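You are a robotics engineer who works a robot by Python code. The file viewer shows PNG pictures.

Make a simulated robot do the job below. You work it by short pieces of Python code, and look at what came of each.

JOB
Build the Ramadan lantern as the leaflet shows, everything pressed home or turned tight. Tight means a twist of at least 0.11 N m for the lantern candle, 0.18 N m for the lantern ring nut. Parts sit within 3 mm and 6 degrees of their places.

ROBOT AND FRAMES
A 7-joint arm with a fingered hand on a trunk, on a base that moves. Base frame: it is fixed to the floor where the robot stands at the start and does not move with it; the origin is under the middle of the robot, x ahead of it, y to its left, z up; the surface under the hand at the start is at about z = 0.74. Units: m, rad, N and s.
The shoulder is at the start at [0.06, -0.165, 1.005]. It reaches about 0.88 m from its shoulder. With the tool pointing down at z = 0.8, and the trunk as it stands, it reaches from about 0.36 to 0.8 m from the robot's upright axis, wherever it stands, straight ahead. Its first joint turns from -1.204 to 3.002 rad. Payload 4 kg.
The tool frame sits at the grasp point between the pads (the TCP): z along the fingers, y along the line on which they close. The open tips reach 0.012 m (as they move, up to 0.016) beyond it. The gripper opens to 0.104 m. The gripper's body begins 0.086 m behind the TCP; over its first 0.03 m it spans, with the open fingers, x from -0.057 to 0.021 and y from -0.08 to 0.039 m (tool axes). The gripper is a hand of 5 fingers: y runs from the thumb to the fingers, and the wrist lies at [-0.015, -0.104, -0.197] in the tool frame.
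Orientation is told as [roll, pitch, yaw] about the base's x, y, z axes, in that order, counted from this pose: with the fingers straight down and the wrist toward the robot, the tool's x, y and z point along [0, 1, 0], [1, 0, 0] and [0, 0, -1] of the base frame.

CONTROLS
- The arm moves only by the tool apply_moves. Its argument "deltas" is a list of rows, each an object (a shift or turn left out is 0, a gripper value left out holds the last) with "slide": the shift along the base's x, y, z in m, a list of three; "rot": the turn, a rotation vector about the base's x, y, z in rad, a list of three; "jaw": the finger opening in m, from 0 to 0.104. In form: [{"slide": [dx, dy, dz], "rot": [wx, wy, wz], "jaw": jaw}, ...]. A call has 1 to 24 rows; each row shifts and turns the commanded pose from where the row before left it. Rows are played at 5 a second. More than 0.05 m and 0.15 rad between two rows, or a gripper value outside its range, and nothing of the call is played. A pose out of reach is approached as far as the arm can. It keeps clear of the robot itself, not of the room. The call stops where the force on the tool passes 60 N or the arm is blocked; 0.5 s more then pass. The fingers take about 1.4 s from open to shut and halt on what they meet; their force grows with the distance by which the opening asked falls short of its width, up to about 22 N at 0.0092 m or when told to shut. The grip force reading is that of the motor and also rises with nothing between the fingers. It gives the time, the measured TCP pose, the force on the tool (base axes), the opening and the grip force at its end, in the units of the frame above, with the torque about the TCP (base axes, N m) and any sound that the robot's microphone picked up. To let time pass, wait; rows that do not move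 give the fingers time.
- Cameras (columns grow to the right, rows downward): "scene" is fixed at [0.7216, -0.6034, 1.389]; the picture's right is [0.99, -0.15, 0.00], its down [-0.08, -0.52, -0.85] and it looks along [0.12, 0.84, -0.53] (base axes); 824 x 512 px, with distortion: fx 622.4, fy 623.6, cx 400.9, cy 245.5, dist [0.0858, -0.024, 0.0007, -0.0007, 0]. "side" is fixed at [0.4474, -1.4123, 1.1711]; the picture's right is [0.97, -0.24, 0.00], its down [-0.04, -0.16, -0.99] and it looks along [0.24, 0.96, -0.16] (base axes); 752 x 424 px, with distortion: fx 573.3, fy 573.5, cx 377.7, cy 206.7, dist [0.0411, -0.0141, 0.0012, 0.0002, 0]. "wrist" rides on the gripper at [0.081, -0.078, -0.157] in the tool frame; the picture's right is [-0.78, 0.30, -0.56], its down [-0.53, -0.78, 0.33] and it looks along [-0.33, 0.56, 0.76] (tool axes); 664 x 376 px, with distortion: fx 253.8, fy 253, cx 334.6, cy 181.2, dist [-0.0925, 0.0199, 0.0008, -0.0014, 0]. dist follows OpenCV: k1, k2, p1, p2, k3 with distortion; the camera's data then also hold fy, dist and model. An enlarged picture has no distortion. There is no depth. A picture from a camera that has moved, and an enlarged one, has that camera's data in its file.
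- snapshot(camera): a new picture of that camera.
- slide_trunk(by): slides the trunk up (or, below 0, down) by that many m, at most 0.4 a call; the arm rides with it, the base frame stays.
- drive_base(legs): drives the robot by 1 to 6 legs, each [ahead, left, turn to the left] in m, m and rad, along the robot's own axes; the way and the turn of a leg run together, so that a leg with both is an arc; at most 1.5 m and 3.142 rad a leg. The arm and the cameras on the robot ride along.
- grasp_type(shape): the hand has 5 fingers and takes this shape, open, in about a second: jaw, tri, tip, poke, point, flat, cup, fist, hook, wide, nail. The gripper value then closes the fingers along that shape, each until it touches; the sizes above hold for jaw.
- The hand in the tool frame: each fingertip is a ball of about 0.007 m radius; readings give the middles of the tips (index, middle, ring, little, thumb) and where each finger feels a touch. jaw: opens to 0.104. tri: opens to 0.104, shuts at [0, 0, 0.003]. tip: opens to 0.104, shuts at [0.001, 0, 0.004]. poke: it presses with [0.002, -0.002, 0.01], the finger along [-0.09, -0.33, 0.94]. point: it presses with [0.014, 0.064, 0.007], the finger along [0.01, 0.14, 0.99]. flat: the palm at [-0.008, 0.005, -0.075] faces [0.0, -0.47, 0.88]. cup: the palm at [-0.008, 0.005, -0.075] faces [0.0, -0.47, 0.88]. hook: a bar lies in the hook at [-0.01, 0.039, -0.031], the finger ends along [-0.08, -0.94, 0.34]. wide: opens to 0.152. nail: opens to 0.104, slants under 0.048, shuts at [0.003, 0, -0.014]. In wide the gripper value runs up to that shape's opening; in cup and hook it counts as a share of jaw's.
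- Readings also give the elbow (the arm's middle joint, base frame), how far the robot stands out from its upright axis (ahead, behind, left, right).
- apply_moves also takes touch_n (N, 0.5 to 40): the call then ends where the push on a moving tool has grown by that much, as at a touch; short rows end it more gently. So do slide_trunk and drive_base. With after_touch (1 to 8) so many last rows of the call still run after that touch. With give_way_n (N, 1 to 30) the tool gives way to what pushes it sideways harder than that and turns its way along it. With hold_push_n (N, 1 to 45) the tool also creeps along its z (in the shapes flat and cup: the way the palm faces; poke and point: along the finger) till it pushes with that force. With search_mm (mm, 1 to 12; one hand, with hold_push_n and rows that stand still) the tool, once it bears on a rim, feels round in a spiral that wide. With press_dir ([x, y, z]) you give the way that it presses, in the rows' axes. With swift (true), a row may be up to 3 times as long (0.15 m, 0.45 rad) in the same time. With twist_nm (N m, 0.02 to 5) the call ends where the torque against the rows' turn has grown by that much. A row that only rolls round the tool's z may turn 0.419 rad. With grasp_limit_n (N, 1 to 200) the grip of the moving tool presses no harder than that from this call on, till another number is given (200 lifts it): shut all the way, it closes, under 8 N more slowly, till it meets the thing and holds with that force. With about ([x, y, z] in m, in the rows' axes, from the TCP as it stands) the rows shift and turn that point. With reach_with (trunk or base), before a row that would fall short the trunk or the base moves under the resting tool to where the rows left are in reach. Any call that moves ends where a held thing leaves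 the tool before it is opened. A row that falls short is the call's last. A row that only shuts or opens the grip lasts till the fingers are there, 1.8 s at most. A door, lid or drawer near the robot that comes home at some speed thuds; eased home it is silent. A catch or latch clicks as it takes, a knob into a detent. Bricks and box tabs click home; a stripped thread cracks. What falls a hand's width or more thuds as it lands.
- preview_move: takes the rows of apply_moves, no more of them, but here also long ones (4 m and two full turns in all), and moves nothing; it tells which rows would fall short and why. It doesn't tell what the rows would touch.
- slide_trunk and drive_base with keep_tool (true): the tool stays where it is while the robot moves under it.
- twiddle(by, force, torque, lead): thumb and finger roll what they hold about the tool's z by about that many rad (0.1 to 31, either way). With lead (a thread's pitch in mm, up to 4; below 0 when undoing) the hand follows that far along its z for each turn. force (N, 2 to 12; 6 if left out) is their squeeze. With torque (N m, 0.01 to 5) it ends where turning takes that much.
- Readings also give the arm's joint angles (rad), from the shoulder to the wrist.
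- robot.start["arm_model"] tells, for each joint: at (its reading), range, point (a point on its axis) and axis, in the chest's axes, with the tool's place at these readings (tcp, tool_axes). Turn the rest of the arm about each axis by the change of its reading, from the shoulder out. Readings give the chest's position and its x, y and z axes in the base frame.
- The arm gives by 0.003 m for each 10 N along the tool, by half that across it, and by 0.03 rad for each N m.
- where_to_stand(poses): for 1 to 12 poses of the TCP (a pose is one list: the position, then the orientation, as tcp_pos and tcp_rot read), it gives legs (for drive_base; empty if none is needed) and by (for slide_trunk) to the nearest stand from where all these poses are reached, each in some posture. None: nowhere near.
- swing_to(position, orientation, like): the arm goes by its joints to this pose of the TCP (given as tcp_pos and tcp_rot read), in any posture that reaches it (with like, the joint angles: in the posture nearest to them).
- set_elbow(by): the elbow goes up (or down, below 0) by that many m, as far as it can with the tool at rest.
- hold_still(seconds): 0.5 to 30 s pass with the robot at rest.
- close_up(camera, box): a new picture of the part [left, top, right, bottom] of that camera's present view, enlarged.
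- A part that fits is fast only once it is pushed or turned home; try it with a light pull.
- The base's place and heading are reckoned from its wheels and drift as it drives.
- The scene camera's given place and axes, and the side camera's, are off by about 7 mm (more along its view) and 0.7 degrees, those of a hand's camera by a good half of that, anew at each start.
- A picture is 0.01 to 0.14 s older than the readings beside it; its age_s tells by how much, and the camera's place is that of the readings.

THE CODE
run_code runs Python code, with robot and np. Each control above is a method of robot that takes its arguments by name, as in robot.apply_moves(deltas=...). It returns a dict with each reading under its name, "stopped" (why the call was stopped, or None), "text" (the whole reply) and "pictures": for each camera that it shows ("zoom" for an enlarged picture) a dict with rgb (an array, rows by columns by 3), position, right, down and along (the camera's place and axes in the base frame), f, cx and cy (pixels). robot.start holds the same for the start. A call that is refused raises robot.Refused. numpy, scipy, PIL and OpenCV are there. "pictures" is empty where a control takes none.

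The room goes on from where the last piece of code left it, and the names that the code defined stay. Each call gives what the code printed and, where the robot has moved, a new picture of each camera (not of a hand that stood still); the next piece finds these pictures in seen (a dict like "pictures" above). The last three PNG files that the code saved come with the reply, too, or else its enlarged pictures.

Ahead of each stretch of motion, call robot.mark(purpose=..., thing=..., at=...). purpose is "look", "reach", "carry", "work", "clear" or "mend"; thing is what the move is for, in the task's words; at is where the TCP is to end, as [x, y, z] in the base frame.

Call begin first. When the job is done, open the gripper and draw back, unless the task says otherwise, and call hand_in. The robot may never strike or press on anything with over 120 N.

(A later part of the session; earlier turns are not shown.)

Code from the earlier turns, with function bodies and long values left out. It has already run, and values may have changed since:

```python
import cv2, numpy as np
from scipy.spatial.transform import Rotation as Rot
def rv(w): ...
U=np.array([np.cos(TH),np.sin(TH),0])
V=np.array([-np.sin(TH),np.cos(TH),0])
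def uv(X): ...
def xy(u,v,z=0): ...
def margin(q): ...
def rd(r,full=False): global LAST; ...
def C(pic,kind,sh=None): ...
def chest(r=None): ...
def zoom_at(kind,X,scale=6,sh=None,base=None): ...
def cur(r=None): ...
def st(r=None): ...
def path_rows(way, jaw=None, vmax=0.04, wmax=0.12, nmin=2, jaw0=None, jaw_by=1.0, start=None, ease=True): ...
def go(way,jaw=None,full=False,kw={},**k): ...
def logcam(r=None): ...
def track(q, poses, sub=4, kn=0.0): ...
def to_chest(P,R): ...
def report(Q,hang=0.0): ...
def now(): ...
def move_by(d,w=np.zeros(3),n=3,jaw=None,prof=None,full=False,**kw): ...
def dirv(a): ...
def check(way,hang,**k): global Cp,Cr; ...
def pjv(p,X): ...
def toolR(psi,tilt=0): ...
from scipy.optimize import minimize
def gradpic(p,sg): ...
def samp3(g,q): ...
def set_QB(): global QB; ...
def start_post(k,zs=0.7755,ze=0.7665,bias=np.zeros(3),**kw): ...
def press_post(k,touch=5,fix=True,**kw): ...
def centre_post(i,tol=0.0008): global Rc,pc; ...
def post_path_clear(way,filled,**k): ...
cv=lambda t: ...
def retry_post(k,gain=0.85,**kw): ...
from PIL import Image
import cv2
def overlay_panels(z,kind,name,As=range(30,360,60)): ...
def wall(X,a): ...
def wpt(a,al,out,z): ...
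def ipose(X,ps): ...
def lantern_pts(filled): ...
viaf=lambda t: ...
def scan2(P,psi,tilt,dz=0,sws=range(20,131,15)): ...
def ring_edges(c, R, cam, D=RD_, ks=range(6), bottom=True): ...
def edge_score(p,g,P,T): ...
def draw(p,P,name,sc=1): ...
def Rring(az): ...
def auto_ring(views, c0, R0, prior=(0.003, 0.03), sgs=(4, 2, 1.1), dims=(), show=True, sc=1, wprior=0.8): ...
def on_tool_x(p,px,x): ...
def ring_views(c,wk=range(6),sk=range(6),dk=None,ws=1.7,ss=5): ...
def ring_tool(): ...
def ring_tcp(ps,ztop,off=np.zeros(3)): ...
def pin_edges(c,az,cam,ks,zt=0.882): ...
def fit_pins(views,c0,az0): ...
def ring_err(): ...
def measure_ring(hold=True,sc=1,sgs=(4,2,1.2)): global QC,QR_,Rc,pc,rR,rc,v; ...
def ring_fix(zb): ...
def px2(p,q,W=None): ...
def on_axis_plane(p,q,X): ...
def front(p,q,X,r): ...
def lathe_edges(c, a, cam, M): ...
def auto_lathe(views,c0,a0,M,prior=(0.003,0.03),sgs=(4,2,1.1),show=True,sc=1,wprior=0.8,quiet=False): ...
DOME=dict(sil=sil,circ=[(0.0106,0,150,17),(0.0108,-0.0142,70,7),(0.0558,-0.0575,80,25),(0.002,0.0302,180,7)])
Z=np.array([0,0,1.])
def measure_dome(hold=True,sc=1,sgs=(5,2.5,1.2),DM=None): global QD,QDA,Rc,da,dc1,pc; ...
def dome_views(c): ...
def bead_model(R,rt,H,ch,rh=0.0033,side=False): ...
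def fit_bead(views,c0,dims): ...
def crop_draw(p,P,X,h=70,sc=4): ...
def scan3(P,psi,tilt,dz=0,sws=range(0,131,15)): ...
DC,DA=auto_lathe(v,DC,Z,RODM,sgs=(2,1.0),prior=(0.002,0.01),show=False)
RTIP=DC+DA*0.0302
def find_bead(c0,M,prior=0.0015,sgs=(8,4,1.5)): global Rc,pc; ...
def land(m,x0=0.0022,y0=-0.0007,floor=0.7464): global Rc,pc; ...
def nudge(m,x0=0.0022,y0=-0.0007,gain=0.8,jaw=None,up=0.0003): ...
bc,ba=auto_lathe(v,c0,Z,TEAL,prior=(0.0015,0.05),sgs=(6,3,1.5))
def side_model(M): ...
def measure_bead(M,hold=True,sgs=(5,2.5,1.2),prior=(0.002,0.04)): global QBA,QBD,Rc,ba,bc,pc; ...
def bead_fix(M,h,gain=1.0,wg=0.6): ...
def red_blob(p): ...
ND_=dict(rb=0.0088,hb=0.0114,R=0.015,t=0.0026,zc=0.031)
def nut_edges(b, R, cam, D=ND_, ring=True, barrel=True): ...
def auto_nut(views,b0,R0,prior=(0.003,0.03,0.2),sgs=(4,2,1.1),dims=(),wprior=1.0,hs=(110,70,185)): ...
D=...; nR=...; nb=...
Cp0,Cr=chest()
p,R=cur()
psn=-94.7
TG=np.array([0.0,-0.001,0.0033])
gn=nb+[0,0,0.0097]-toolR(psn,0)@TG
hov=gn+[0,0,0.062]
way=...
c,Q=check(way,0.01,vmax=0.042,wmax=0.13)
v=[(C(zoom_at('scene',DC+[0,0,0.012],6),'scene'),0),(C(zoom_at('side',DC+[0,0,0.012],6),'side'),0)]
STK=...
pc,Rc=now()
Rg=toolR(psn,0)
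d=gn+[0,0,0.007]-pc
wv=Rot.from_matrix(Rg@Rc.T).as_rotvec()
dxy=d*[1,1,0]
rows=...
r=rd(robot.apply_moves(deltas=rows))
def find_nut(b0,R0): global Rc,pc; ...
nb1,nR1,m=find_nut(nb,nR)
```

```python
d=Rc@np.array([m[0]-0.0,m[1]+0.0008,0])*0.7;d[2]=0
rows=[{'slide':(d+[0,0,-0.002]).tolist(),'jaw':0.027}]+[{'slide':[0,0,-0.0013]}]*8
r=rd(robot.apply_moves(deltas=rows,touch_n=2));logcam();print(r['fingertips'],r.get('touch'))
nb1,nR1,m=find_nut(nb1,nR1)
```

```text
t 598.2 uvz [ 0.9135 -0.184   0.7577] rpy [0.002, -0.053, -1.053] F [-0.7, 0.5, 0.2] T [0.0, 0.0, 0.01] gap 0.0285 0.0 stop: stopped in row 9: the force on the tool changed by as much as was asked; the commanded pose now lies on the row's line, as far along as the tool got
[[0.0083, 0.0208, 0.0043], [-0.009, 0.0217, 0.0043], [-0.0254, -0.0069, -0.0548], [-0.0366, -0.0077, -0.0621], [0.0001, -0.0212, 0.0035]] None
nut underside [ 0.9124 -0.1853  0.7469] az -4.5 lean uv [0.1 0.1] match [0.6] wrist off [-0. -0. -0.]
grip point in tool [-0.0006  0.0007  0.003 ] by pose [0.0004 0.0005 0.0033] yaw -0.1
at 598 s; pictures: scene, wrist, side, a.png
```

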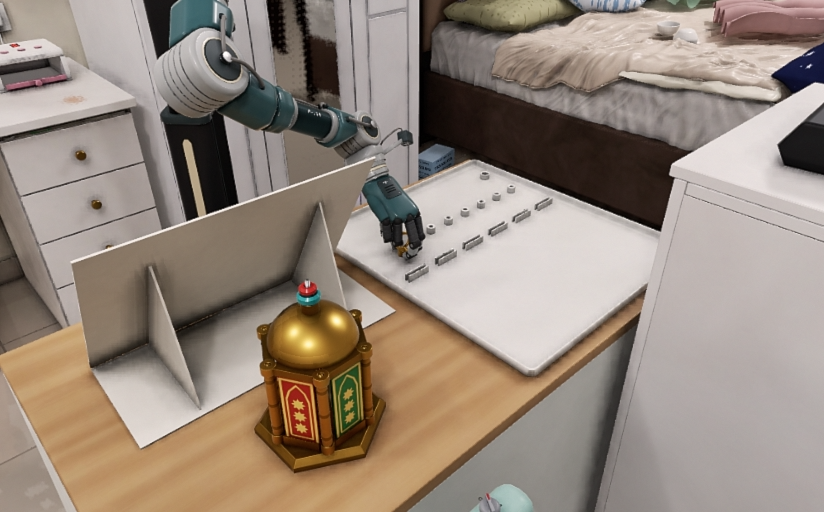

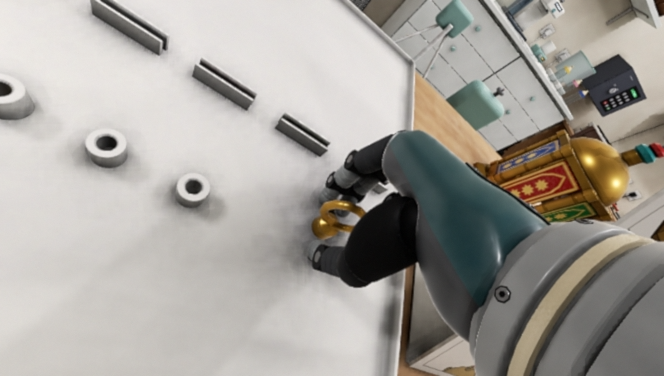

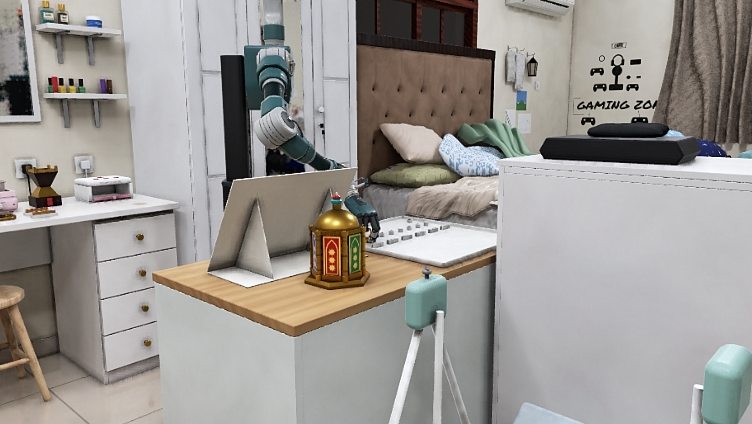

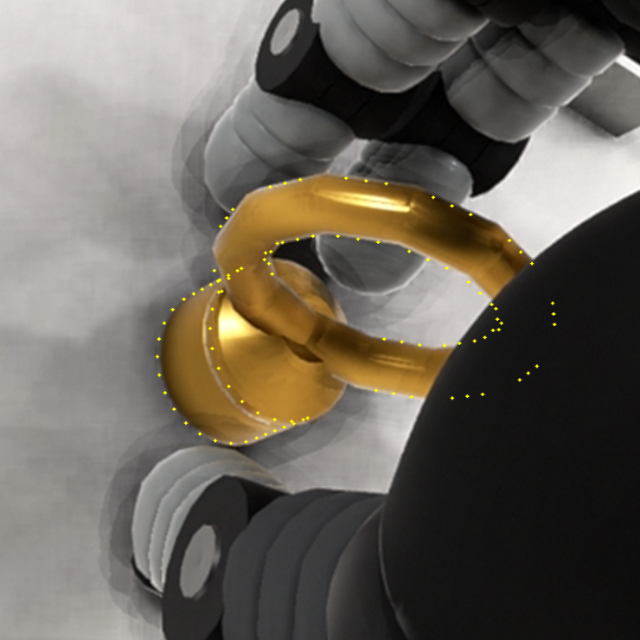

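```python
r=rd(robot.apply_moves(deltas=[{'jaw':0.0}],grasp_limit_n=7));logcam();print(r['fingertips'],r.get('touch'))
t=r.get('touch');assert t and t[0] and t[1] and t[4]
nb1,nR1,m=find_nut(nb1,nR1);QN=Rc.T@(nb1-pc);QNR=Rc.T@nR1
robot.mark(purpose='carry',thing='ring nut',at=(RTIP+[0,0,0.011]).tolist())
r=rd(robot.apply_moves(deltas=[{'slide':[0,0,0.003]},{'slide':[0,0,0.006]},{'slide':[0,0,0.008]}],grasp_limit_n=12));logcam();print(r['fingertips'],r.get('touch'))
def measure_nut(hold=True,use='sdw',sgs=(5,2.5,1.2),prior=(0.002,0.04,0.12)):
    global pc,Rc,nb1,nR1,QN,QNR
    pc,Rc=now();b0,R0=(pc+Rc@QN,Rc@QNR) if hold else (nb1,nR1);X=b0+R0[:,2]*0.022
    vs=[(c,(C(zoom_at(k,X,s_),k),w_),h) for c,k,s_,w_,h in(('s','scene',6,0,160),('d','side',6,0,100),('w','wrist',4,1,185)) if c in use]
    nb1,nR1,_=auto_nut([x[1] for x in vs],b0,R0,prior=prior,sgs=sgs,hs=[x[2] for x in vs]);QN=Rc.T@(nb1-pc);QNR=Rc.T@nR1
    print('   in tool',QN,'axis',QNR[:,2],'yaw %.1f'%np.degrees(np.arctan2(QNR[1,0],QNR[0,0])),'| underside - rod tip mm',(uv(nb1-RTIP)*1e3).round(1))
measure_nut(use='sw')
```

```text
t 599.7 uvz [ 0.9136 -0.1839  0.7578] rpy [0.002, -0.053, -1.053] F [0.2, 0.7, -0.1] T [0.0, -0.01, -0.02] gap 0.0126 4.6 stop: None
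[[0.0086, 0.0101, 0.004], [-0.0075, 0.0117, 0.0031], [-0.0254, -0.0065, -0.059], [-0.0365, -0.0077, -0.066], [0.0004, -0.0156, 0.0031]] [[0.0059, 0.0055, 0.0037], [-0.0063, 0.0069, 0.003], None, None, [-0.0007, -0.0108, 0.0025]]
nut underside [ 0.9121 -0.1845  0.746 ] az -3.1 lean uv [0.1 0.1] match [0.49] wrist off [-0. -0. -0.]
grip point in tool [-0.001   0.0001  0.0039] by pose [-0.0006  0.0009  0.0031] yaw -1.5
t 600.8 uvz [ 0.9143 -0.1854  0.7752] rpy [0.002, -0.053, -1.053] F [-0.6, -0.3, -0.4] T [0.0, -0.01, 0.01] gap 0.011 10.7 stop: None
[[0.0086, 0.0093, 0.0042], [-0.008, 0.011, 0.0047], [-0.0246, -0.0065, -0.0643], [-0.037, -0.0058, -0.0698], [0.0009, -0.0139, 0.0032]] [[0.0062, 0.006, 0.0048], [-0.0061, 0.0068, 0.0041], None, None, [-0.0009, -0.0093, 0.0032]]
nut underside [ 0.9133 -0.1848  0.7621] az 5.0 lean uv [ 1.  -1.9] match [0.47, 0.5] wrist off [ 0.2 -0.4 -0.5]
   in tool [-0.0016 -0.0009  0.0137] axis [ 0.0216  0.0831 -0.9963] yaw -9.7 | underside - rod tip mm [ 351.1  209.  -206.4]
at 601 s; pictures: scene, wrist, side, a.png
```

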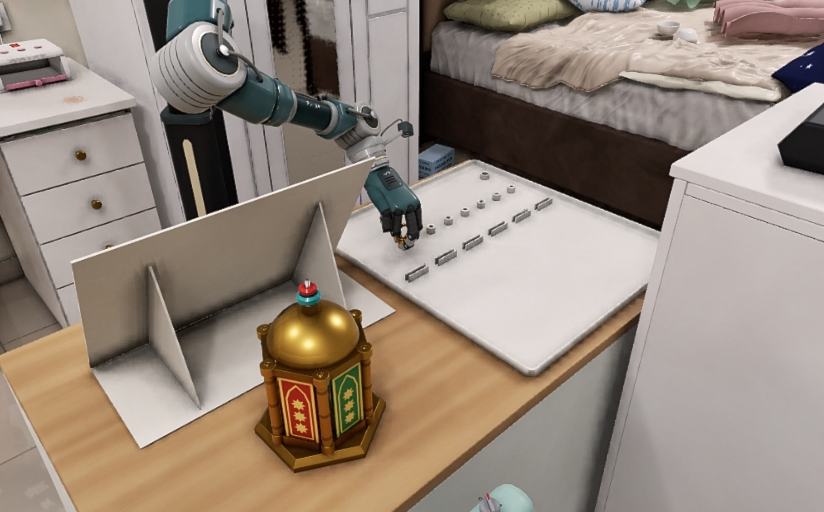

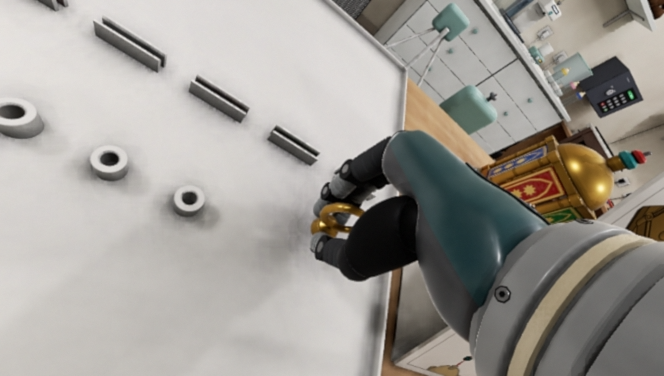

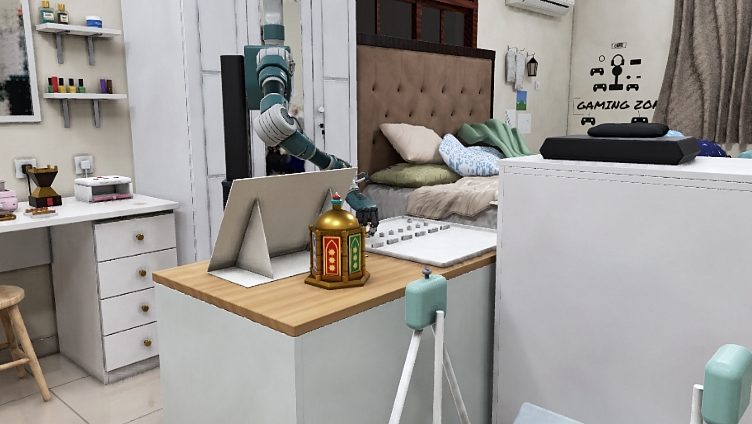

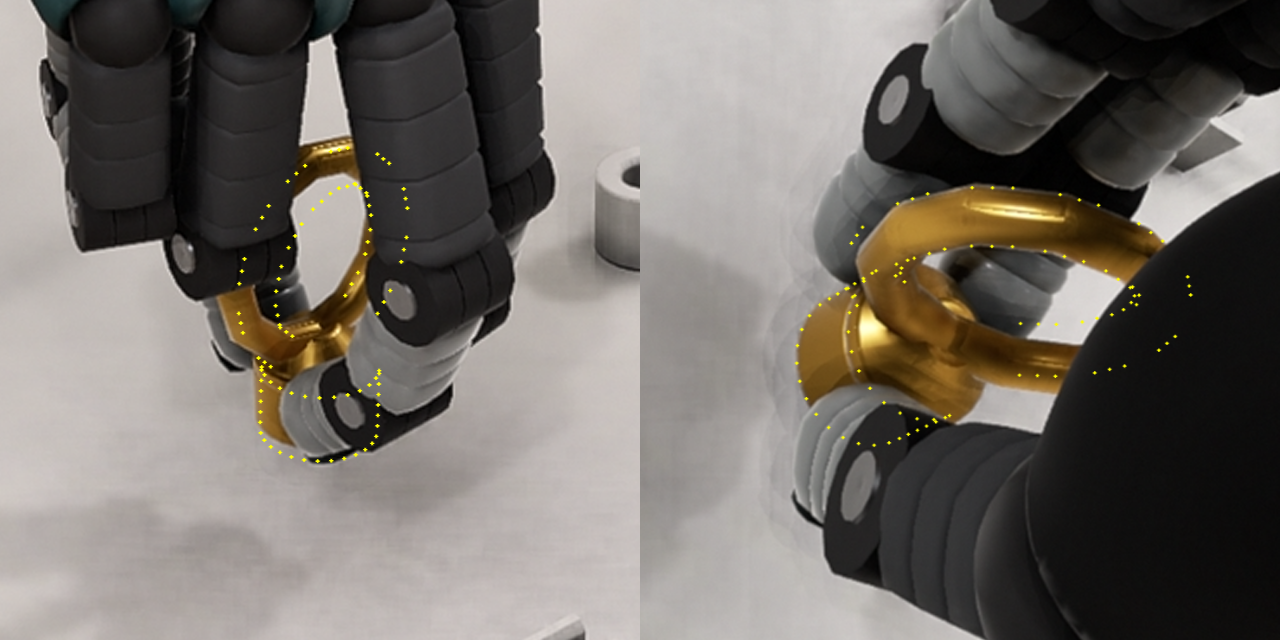

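```python
QN=np.array([-0.0005,-0.0006,0.0127]);QNR=rv(np.array([0,0,np.radians(-5)]))@(Rc.T@Rring(-4.7));print(QNR[:,2])
p,R=cur()
for ps0 in(-48,-75):
    tg=RTIP+[0,0,0.010]-toolR(ps0,0)@QN
    way=[(p+[0,0,0.025],-94.7,0),(xy(0.925,-0.27,0.895),-94,0),(xy(0.86,-0.37,0.975),-86,0),(xy(0.66,-0.40,1.002),ps0*0.7-25,0),(tg+[0,0,0.009],ps0,0),(tg,ps0,0)]
    c,Q=check(way,0.012,vmax=0.04,wmax=0.12);rows,poses=path_rows(way,vmax=0.04,wmax=0.12)
    pr=robot.preview_move(deltas=rows+[{'rot':[0,0,float(np.radians(-222-ps0))]}]);print(pr['text'][:600])
    st_=[(RTIP-toolR(a,0)@QN,toolR(a,0)) for a in np.linspace(ps0,-222,22)]
    Q2=track(Q[-1],[to_chest(*x) for x in st_]);print(np.round([margin(q) for q in Q2],2),np.abs(np.diff(Q2,axis=0)).max().round(2));report(Q[::4]);report(Q2[::3])
```

```text
[ 0.0058  0.0512 -0.9987]
rows 17 min clear 0.047 at row 6 min margin 0.50 err 0.0000 max dq 0.25 end sw 11 [-0.12  1.85 -1.25  1.09  0.74  0.79  1.18]
every row is in reach
fingertips at the last pose, as now bent (base frame): [[0.674, -0.016, 0.987], [0.675, 0.001, 0.987], [0.698, 0.015, 1.055], [0.7, 0.027, 1.06], [0.7, -0.011, 0.987]]
[0.74 0.7  0.67 0.65 0.64 0.64 0.64 0.64 0.66 0.68 0.71 0.75 0.79 0.81 0.71 0.63 0.55 0.48 0.42 0.37 0.32 0.27] 0.57
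[ 0.914 -0.185  0.795] low 0.795 psi  -95 lean  3 sw  91 el [ 0.63 -0.08  1.14] tool 0.046 [ 0.06  1.05 -0.92  1.93 -0.03 -1.33  1.99]
[ 0.917 -0.283  0.909] low 0.909 psi  -94 lean  3 sw  86 el [ 0.61 -0.12  1.22] tool 0.055 [ 0.22  1.28 -0.77  2.    0.32 -1.29  1.76]
[ 0.834 -0.39   0.984] low 0.984 psi  -82 lean  3 sw  66 el [ 0.58 -0.11  1.34] tool 0.085 [ 0.21  1.65 -0.74  1.79  0.7  -0.72  1.41]
[ 0.678 -0.4    1.002] low 1.002 psi  -61 lean  3 sw  26 el [ 0.6  -0.1   1.44] tool 0.110 [-0.07  1.98 -1.03  1.52  0.85  0.25  1.21]
[ 0.563 -0.393  0.991] low 0.991 psi  -48 lean  3 sw  11 el [ 0.59 -0.11  1.4 ] cam 0.111 [-0.12  1.85 -1.25  1.09  0.74  0.79  1.18]
[ 0.563 -0.393  0.981] low 0.981 psi  -48 lean  3 sw  12 el [ 0.59 -0.11  1.39] cam 0.101 [-0.13  1.83 -1.24  1.08  0.73  0.78  1.18]
[ 0.563 -0.394  0.981] low 0.981 psi  -73 lean  3 sw  15 el [ 0.59 -0.1   1.42] cam 0.104 [ 0.01  1.92 -1.31  1.35  1.05  0.38  1.16]
[ 0.563 -0.394  0.981] low 0.981 psi  -98 lean  3 sw  49 el [ 0.52 -0.04  1.38] tool 0.098 [ 0.96  1.93 -1.74  1.51  0.99 -0.31  1.18]
[ 0.563 -0.394  0.981] low 0.981 psi -123 lean  3 sw  57 el [ 0.52 -0.04  1.36] tool 0.091 [ 1.1   1.88 -1.75  1.57  0.83 -0.74  1.62]
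[ 0.563 -0.394  0.981] low 0.981 psi -147 lean  3 sw  61 el [ 0.54 -0.07  1.34] tool 0.086 [ 1.13  1.78 -1.71  1.51  0.91 -1.1   1.9 ]
[ 0.562 -0.394  0.981] low 0.981 psi -172 lean  3 sw  64 el [ 0.57 -0.1   1.32] tool 0.084 [ 1.16  1.64 -1.68  1.34  1.06 -1.38  2.12]
[ 0.562 -0.394  0.981] low 0.981 psi  163 lean  3 sw  66 el [ 0.6  -0.13  1.3 ] tool 0.085 [ 1.18  1.5  -1.67  1.07  1.24 -1.58  2.31]
[ 0.562 -0.394  0.981] low 0.981 psi  138 lean  3 sw  66 el [ 0.65 -0.16  1.28] tool 0.089 [ 1.16  1.33 -1.65  0.67  1.43 -1.74  2.44]
rows 17 min clear 0.046 at row 6 min margin 0.50 err 0.0000 max dq 0.18 end sw 26 [ 0.33  1.93 -1.46  1.38  0.7   0.26  1.42]
every row is in reach
fingertips at the last pose, as now bent (base frame): [[0.674, -0.016, 0.987], [0.676, 0.001, 0.987], [0.698, 0.015, 1.055], [0.7, 0.027, 1.06], [0.7, -0.011, 0.987]]
[0.66 0.65 0.64 0.64 0.65 0.66 0.67 0.69 0.72 0.75 0.78 0.81 0.82 0.73 0.65 0.57 0.49 0.43 0.37 0.31 0.26 0.21] 0.15
[ 0.914 -0.185  0.795] low 0.795 psi  -95 lean  3 sw  91 el [ 0.63 -0.08  1.14] tool 0.046 [ 0.06  1.05 -0.92  1.93 -0.03 -1.33  1.99]
[ 0.917 -0.283  0.909] low 0.909 psi  -93 lean  3 sw  86 el [ 0.61 -0.12  1.22] tool 0.055 [ 0.22  1.28 -0.77  2.    0.32 -1.28  1.76]
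[ 0.834 -0.39   0.984] low 0.984 psi  -84 lean  3 sw  67 el [ 0.58 -0.11  1.33] tool 0.084 [ 0.22  1.64 -0.74  1.8   0.69 -0.76  1.44]
[ 0.678 -0.4    1.002] low 1.002 psi  -78 lean  3 sw  37 el [ 0.57 -0.08  1.43] tool 0.105 [ 0.21  1.94 -1.13  1.64  0.71 -0.12  1.48]
[ 0.563 -0.394  0.991] low 0.991 psi  -75 lean  3 sw  26 el [ 0.56 -0.07  1.42] tool 0.105 [ 0.33  1.93 -1.46  1.38  0.7   0.26  1.42]
[ 0.563 -0.394  0.981] low 0.981 psi  -75 lean  3 sw  27 el [ 0.56 -0.07  1.41] cam 0.104 [ 0.35  1.9  -1.48  1.36  0.71  0.25  1.39]
[ 0.563 -0.394  0.981] low 0.981 psi  -96 lean  3 sw  37 el [ 0.54 -0.06  1.4 ] tool 0.098 [ 0.59  1.92 -1.54  1.5   0.81 -0.17  1.48]
[ 0.563 -0.394  0.981] low 0.981 psi -117 lean  3 sw  45 el [ 0.54 -0.06  1.39] tool 0.093 [ 0.69  1.89 -1.52  1.57  0.82 -0.55  1.7 ]
[ 0.563 -0.394  0.981] low 0.981 psi -138 lean  3 sw  51 el [ 0.55 -0.07  1.37] tool 0.088 [ 0.72  1.82 -1.45  1.54  0.92 -0.89  1.89]
[ 0.562 -0.394  0.981] low 0.981 psi -159 lean  3 sw  58 el [ 0.56 -0.09  1.35] tool 0.085 [ 0.76  1.72 -1.38  1.44  1.03 -1.19  2.04]
[ 0.562 -0.394  0.981] low 0.981 psi -180 lean  3 sw  64 el [ 0.58 -0.11  1.32] tool 0.084 [ 0.8   1.6  -1.33  1.26  1.13 -1.44  2.19]
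[ 0.562 -0.394  0.981] low 0.981 psi  159 lean  3 sw  70 el [ 0.61 -0.13  1.29] tool 0.085 [ 0.85  1.47 -1.28  1.02  1.21 -1.64  2.33]
[ 0.562 -0.394  0.981] low 0.981 psi  138 lean  3 sw  76 el [ 0.65 -0.15  1.27] tool 0.089 [ 0.92  1.32 -1.24  0.67  1.25 -1.8   2.43]
at 601 s; pictures: scene, wrist, side
```

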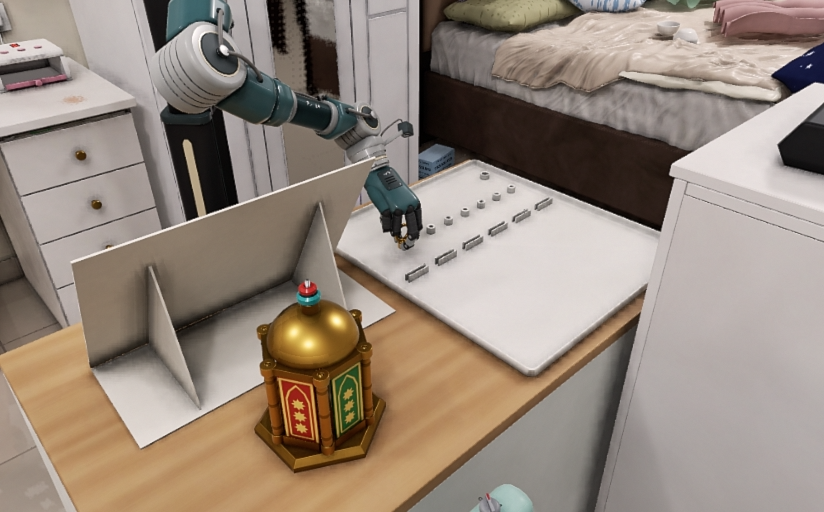

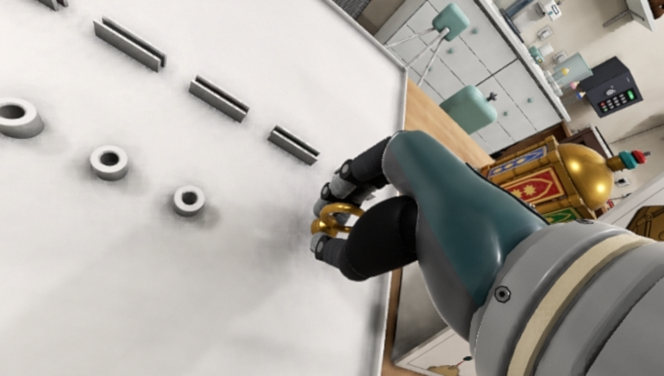

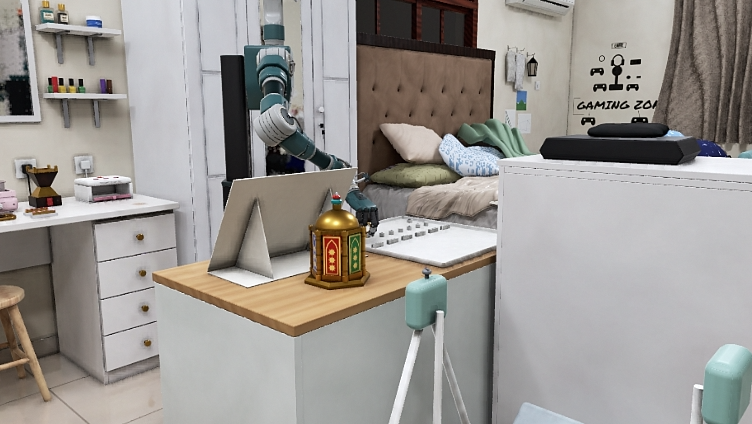

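```python
def nut_way(ps0):
    tg=RTIP+[0,0,0.010]-toolR(ps0,0)@QN
    return [(p+[0,0,0.025],-94.7,0),(xy(0.925,-0.27,0.895),-94,0),(xy(0.86,-0.37,0.975),-91,0),(xy(0.66,-0.40,1.002),ps0*0.5-44,0),(tg+[0,0,0.009],ps0-1,0),(tg,ps0,0)]
res={}
for ps0 in(-58,-65,-70):
    c,Q=check(nut_way(ps0),0.012,vmax=0.04,wmax=0.12)
    Q2=track(Q[-1],[to_chest(RTIP-toolR(a,0)@QN,toolR(a,0)) for a in np.arange(ps0,-222,-7)]);res[ps0]=(np.abs(np.diff(Q2,axis=0)).max(),c,min(margin(q) for q in Q));print(ps0,res[ps0])
ps0=[k for k in res if res[k][0]<0.2][0];print(ps0);assert res[ps0][1]>0.03 and res[ps0][2]>0.1
r=go(nut_way(ps0),vmax=0.04,wmax=0.12);logcam();print(r.get('touch'));measure_nut()
```

```text
rows 17 min clear 0.050 at row 6 min margin 0.50 err 0.0000 max dq 0.21 end sw 21 [ 0.21  1.88 -1.42  1.21  0.61  0.57  1.32]
-58 (np.float64(0.1610909175045302), np.float64(0.04981679972362186), np.float64(0.5017655824129541))
rows 17 min clear 0.050 at row 6 min margin 0.50 err 0.0000 max dq 0.20 end sw 24 [ 0.29  1.9  -1.45  1.29  0.62  0.43  1.38]
-65 (np.float64(0.14754606124783587), np.float64(0.049779220848633884), np.float64(0.5015784531016472))
rows 17 min clear 0.050 at row 6 min margin 0.50 err 0.0000 max dq 0.19 end sw 26 [ 0.34  1.91 -1.47  1.33  0.61  0.34  1.43]
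-70 (np.float64(0.13832615563299222), np.float64(0.049749648191274164), np.float64(0.5014759016969745))
-58
t 604.9 uvz [ 0.5588 -0.3926  0.9899] rpy [-0.001, -0.053, -0.418] F [0.2, 0.3, -0.3] T [-0.02, 0.02, -0.02] gap 0.011 12.0 stop: None
   psi -58.1 sw 22 q [ 0.309  1.885 -1.487  1.234  0.574  0.55   1.326] elbow [ 0.5669 -0.0805  1.4088] chest z 1.3258 leaflet cam 0.109
   miss mm [-3.9  0.9 -1.3]
[[0.006, 0.0062, 0.004], [-0.0054, 0.0071, 0.0028], None, None, [0.0002, -0.01, 0.0024]]
nut underside [ 0.558  -0.3929  0.9765] az 40.4 lean uv [1.9 0.1] match [0.37, 0.58, 0.47] wrist off [-0.4  0.2 -0.3]
   in tool [-0.0013 -0.0004  0.0137] axis [ 0.0269  0.069  -0.9973] yaw -8.8 | underside - rod tip mm [-4.2  0.9  8. ]
at 605 s; pictures: scene, wrist, side, a.png
```

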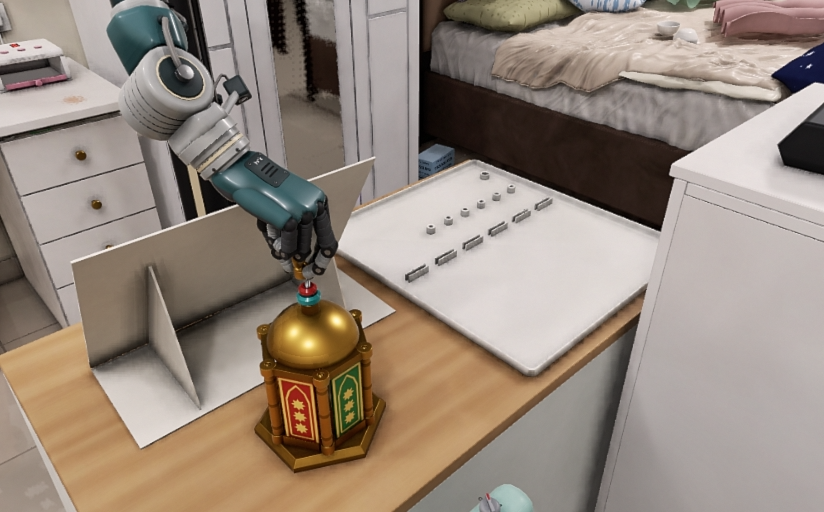

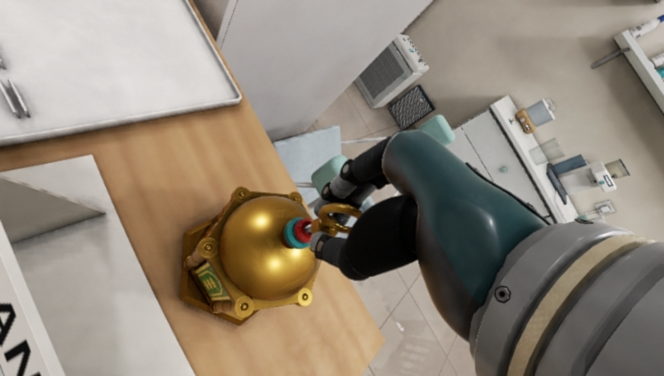

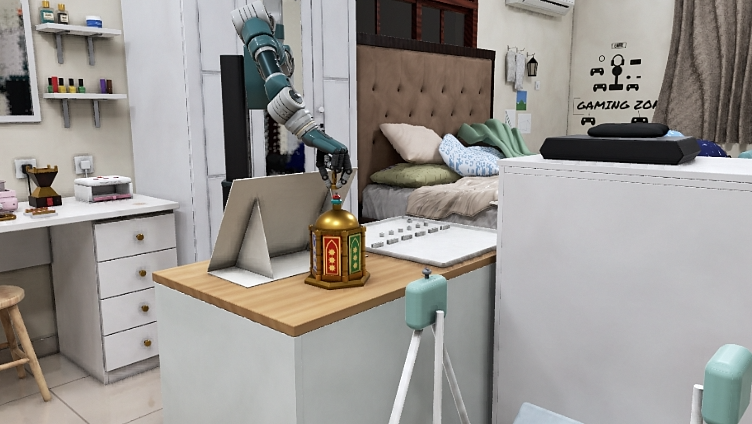

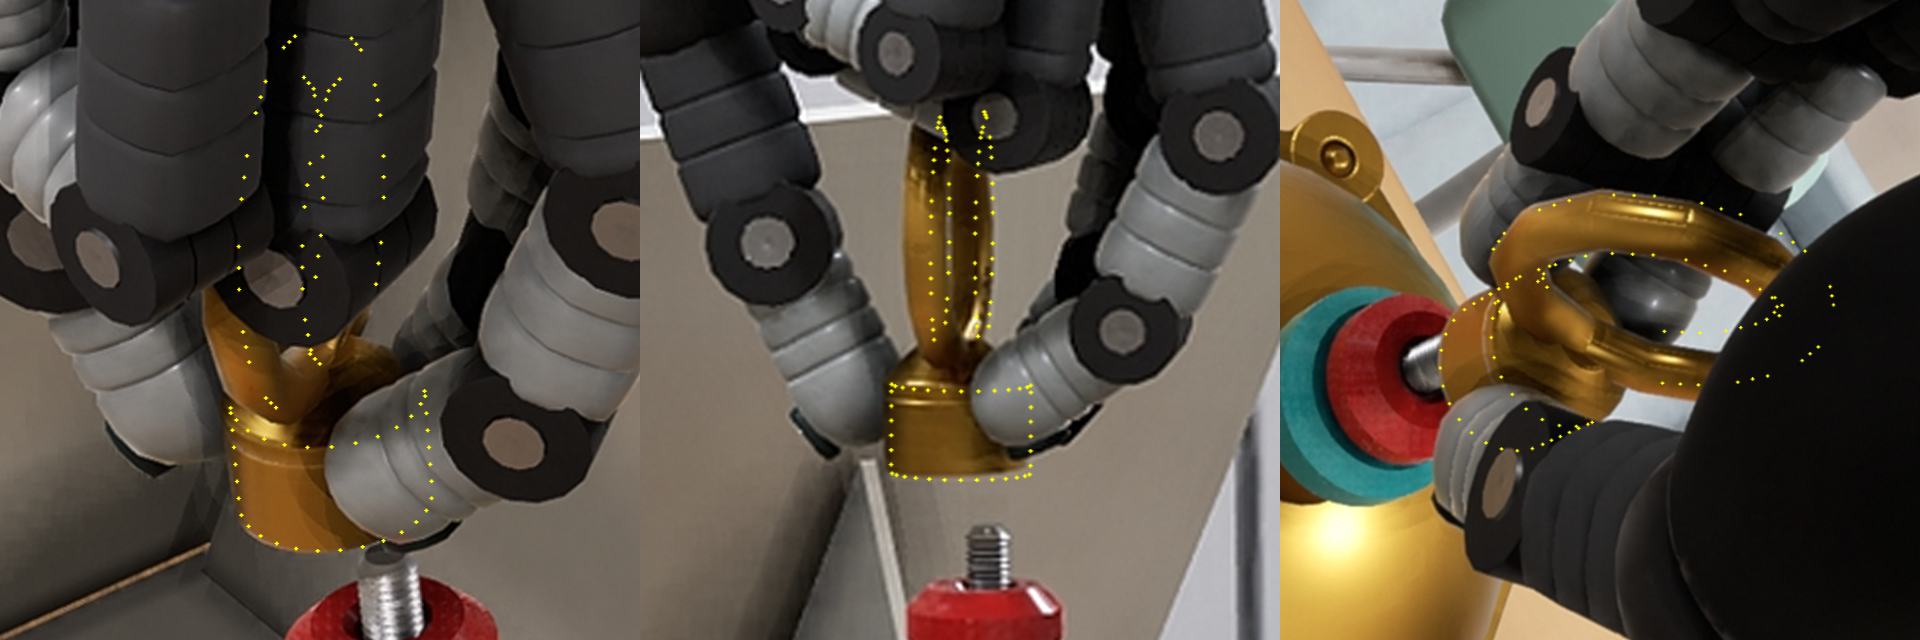

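```python
def goldmask(p):
    h=cv2.cvtColor(p['rgb'],cv2.COLOR_RGB2HSV);return ((h[...,0]>=9)&(h[...,0]<=30)&(h[...,1]>150)&(h[...,2]>35)).astype(np.uint8)
def auto_nut(views,b0,R0,prior=(0.003,0.03,0.2),sgs=(4,2,1.1),dims=(),wprior=1.0,hs=(110,70,185)):
    x=np.zeros(9);GM=[goldmask(v[0]) for v in views];Wt=[None]*len(views)
    def pose(x):
        R=rv(np.r_[x[3:5]*0.03,0])@R0@rv(np.array([0,0,x[5]*0.06]));return b0+x[:3]*1e-3+(R0-R)[:,2]*0.01,R
    def edges(v,b,R,x): return nut_edges(b+(x[6:9]*1e-3 if v[1] else 0),R,v[0]['position'])
    for sg in sgs:
        G=[gradpic(v[0],sg) for v in views];b,R=pose(x)
        for i,v in enumerate(views):
            k=int(2*sg+2)*2+1;m_=cv2.dilate(cv2.morphologyEx(GM[i],cv2.MORPH_OPEN,np.ones((3,3))),np.ones((k,k))).astype(np.float32);Wt[i]=samp3(m_,pjv(v[0],edges(v,b,R,x)[0]))>0.5
        def f(x,each=False):
            b,R=pose(x);out=[]
            for v,g,w_ in zip(views,G,Wt):
                e=edge_score(v[0],g,*edges(v,b,R,x))[w_];out.append(round(float(e.mean()),2) if each else e.sum())
            if each: return out
            return -sum(out)+0.5*np.sum((x[:3]*1e-3/prior[0])**2)+0.5*np.sum((x[3:5]*0.03/prior[1])**2)+0.5*(x[5]*0.06/prior[2])**2+0.5*np.sum((x[6:9]/wprior)**2)
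        x=minimize(f,x,method='L-BFGS-B',options=dict(eps=0.03,maxiter=40)).x
    b,R=pose(x);print('nut underside',uv(b),'az %.1f'%np.degrees(np.arctan2(R[:,0]@V,R[:,0]@U)),'lean uv',np.degrees(uv(R[:,2])[:2]).round(1),'match',f(x,True),'wrist off',uv(x[6:9]).round(1))
    Image.fromarray(np.hstack([cv2.resize(crop_draw(v[0],edges(v,b,R,x)[0][w_],b+R[:,2]*0.02,h,max(2,int(320/h))),(640,640)) for v,h,w_ in zip(views,hs,Wt)])).save('a.png')
    return b,R,ND_
nR1=rv(np.cross(Z,dirv(135))*np.radians(1.5))@Rring(38);nb1=nb1+dirv(135)*0.0003+[0,0,0.0004]
measure_nut(hold=False,sgs=(3,2,1.2))
```

```text
nut underside [ 0.5578 -0.3924  0.9767] az 33.5 lean uv [-0.5 -0.1] match [0.65, 0.7, 0.68] wrist off [ 0.3  0.1 -0.2]
   in tool [-0.0012 -0.001   0.0135] axis [-0.011   0.0501 -0.9987] yaw -1.8 | underside - rod tip mm [-4.5  1.4  8.2]
at 605 s; pictures: a.png
```

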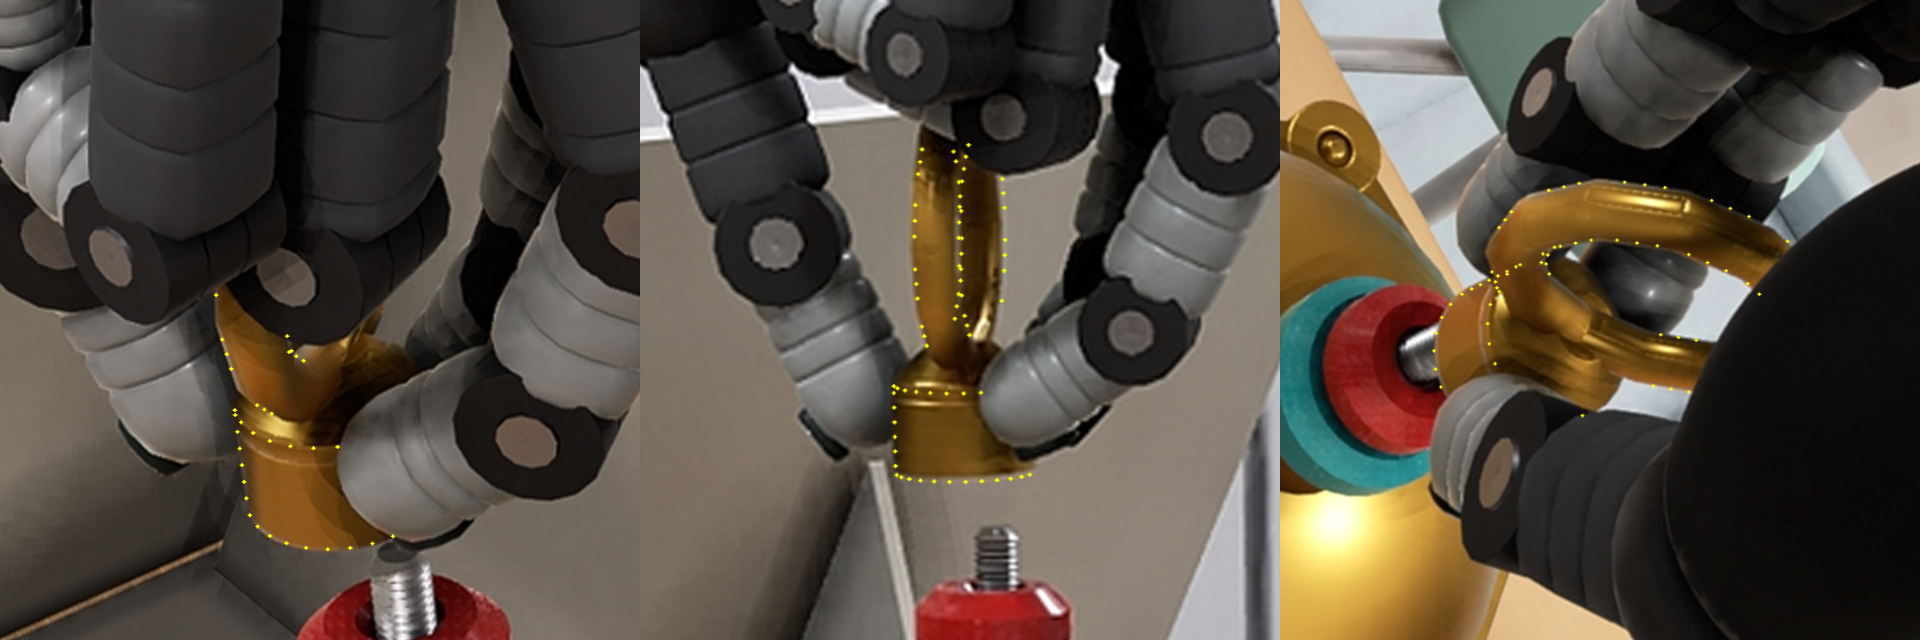

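```python
d=RTIP+[0,0,0.0025]-nb1;print(uv(d))
move_by(d,n=3,touch_n=2);logcam();measure_nut(sgs=(4,2,1.2),prior=(0.002,0.02,0.05))
```

```text
[ 0.0045 -0.0014 -0.0057]
t 606.0 uvz [ 0.5649 -0.3942  0.9835] rpy [-0.003, -0.052, -0.418] F [0.6, -0.2, -1.0] T [0.01, 0.02, 0.02] gap 0.0114 12.4 stop: None
nut underside [ 0.5627 -0.3947  0.9711] az 34.5 lean uv [-0.6 -0.2] match [0.68, 0.71, 0.69] wrist off [ 1.2 -0.6 -0.1]
   in tool [-0.0017 -0.002   0.0132] axis [-0.013   0.0484 -0.9987] yaw -2.7 | underside - rod tip mm [ 0.5 -0.9  2.6]
at 606 s; pictures: scene, wrist, side, a.png
```

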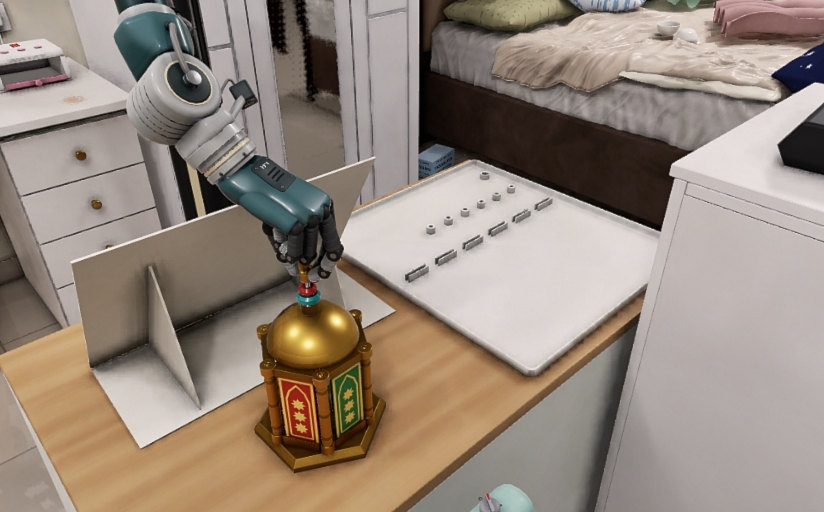

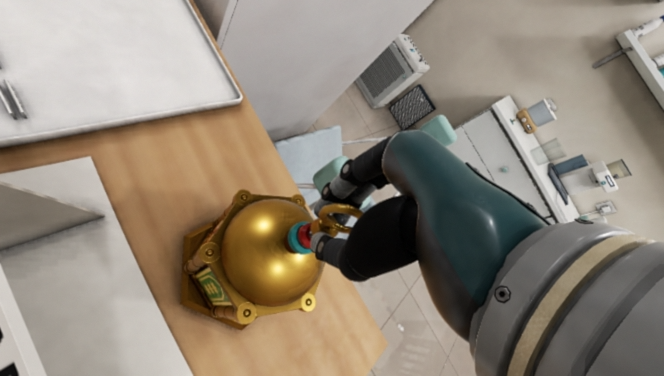

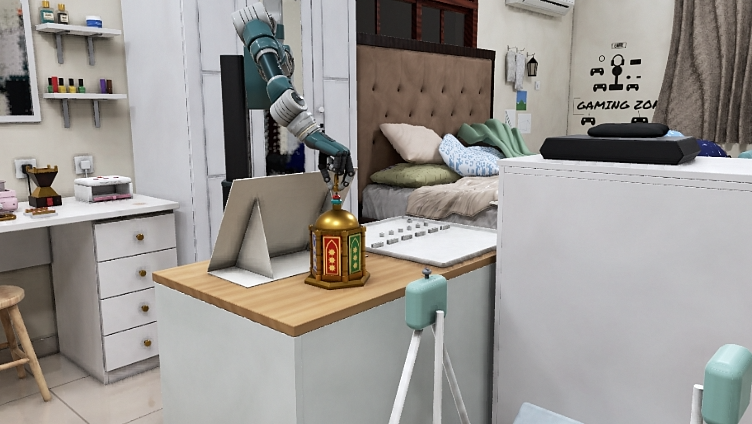

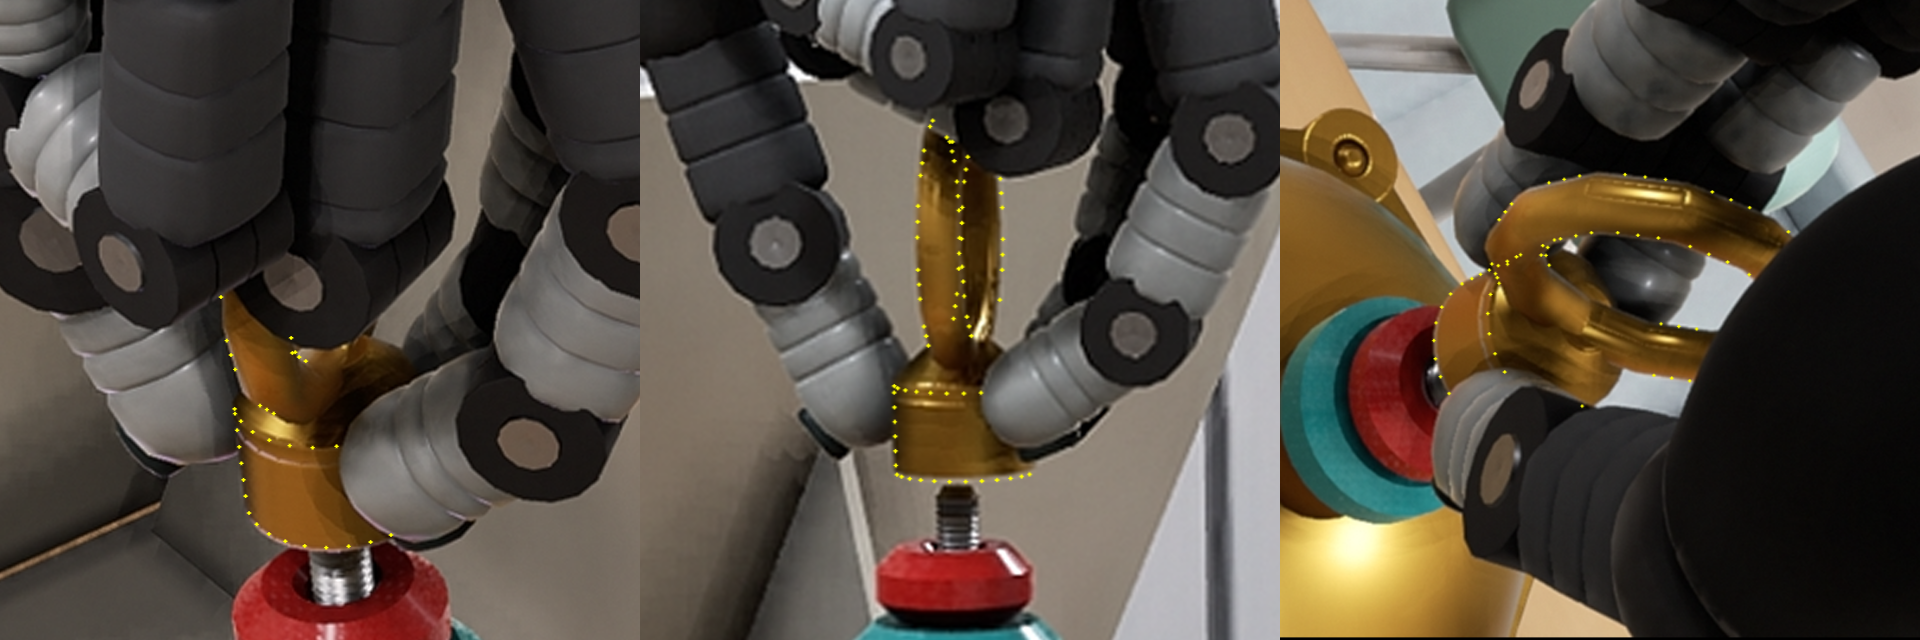

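```python
e=(RTIP-nb1)*[0.8,0.8,0]
rows=[{'slide':(e+[0,0,-0.0008]).tolist()}]+[{'slide':[0,0,-0.0012]}]*9
r=rd(robot.apply_moves(deltas=rows,touch_n=2.5));print([l for l in r['text'].split('\n') if 'heard' in l],r.get('touch'));logcam();measure_nut(sgs=(4,2,1.2),prior=(0.002,0.02,0.05))
```

```text
t 608.2 uvz [ 0.5652 -0.3938  0.9768] rpy [-0.003, -0.052, -0.418] F [-1.7, -1.0, 1.3] T [0.02, 0.01, 0.01] gap 0.0115 11.7 stop: stopped in row 9: the force on the tool changed by as much as was asked; the commanded pose now lies on the row's line, as far along as the tool got
[] [[0.005, 0.006, 0.004], [-0.0076, 0.0072, 0.0035], None, None, [-0.0012, -0.0099, 0.0029]]
nut underside [ 0.5618 -0.3943  0.9646] az 36.7 lean uv [-0.3 -0.4] match [0.71, 0.72, 0.69] wrist off [ 0.5 -0.5  0.3]
   in tool [-0.0018 -0.0019  0.0135] axis [-0.0092  0.0561 -0.9984] yaw -5.1 | underside - rod tip mm [-0.4 -0.5 -3.8]
at 608 s; pictures: scene, wrist, side, a.png
```

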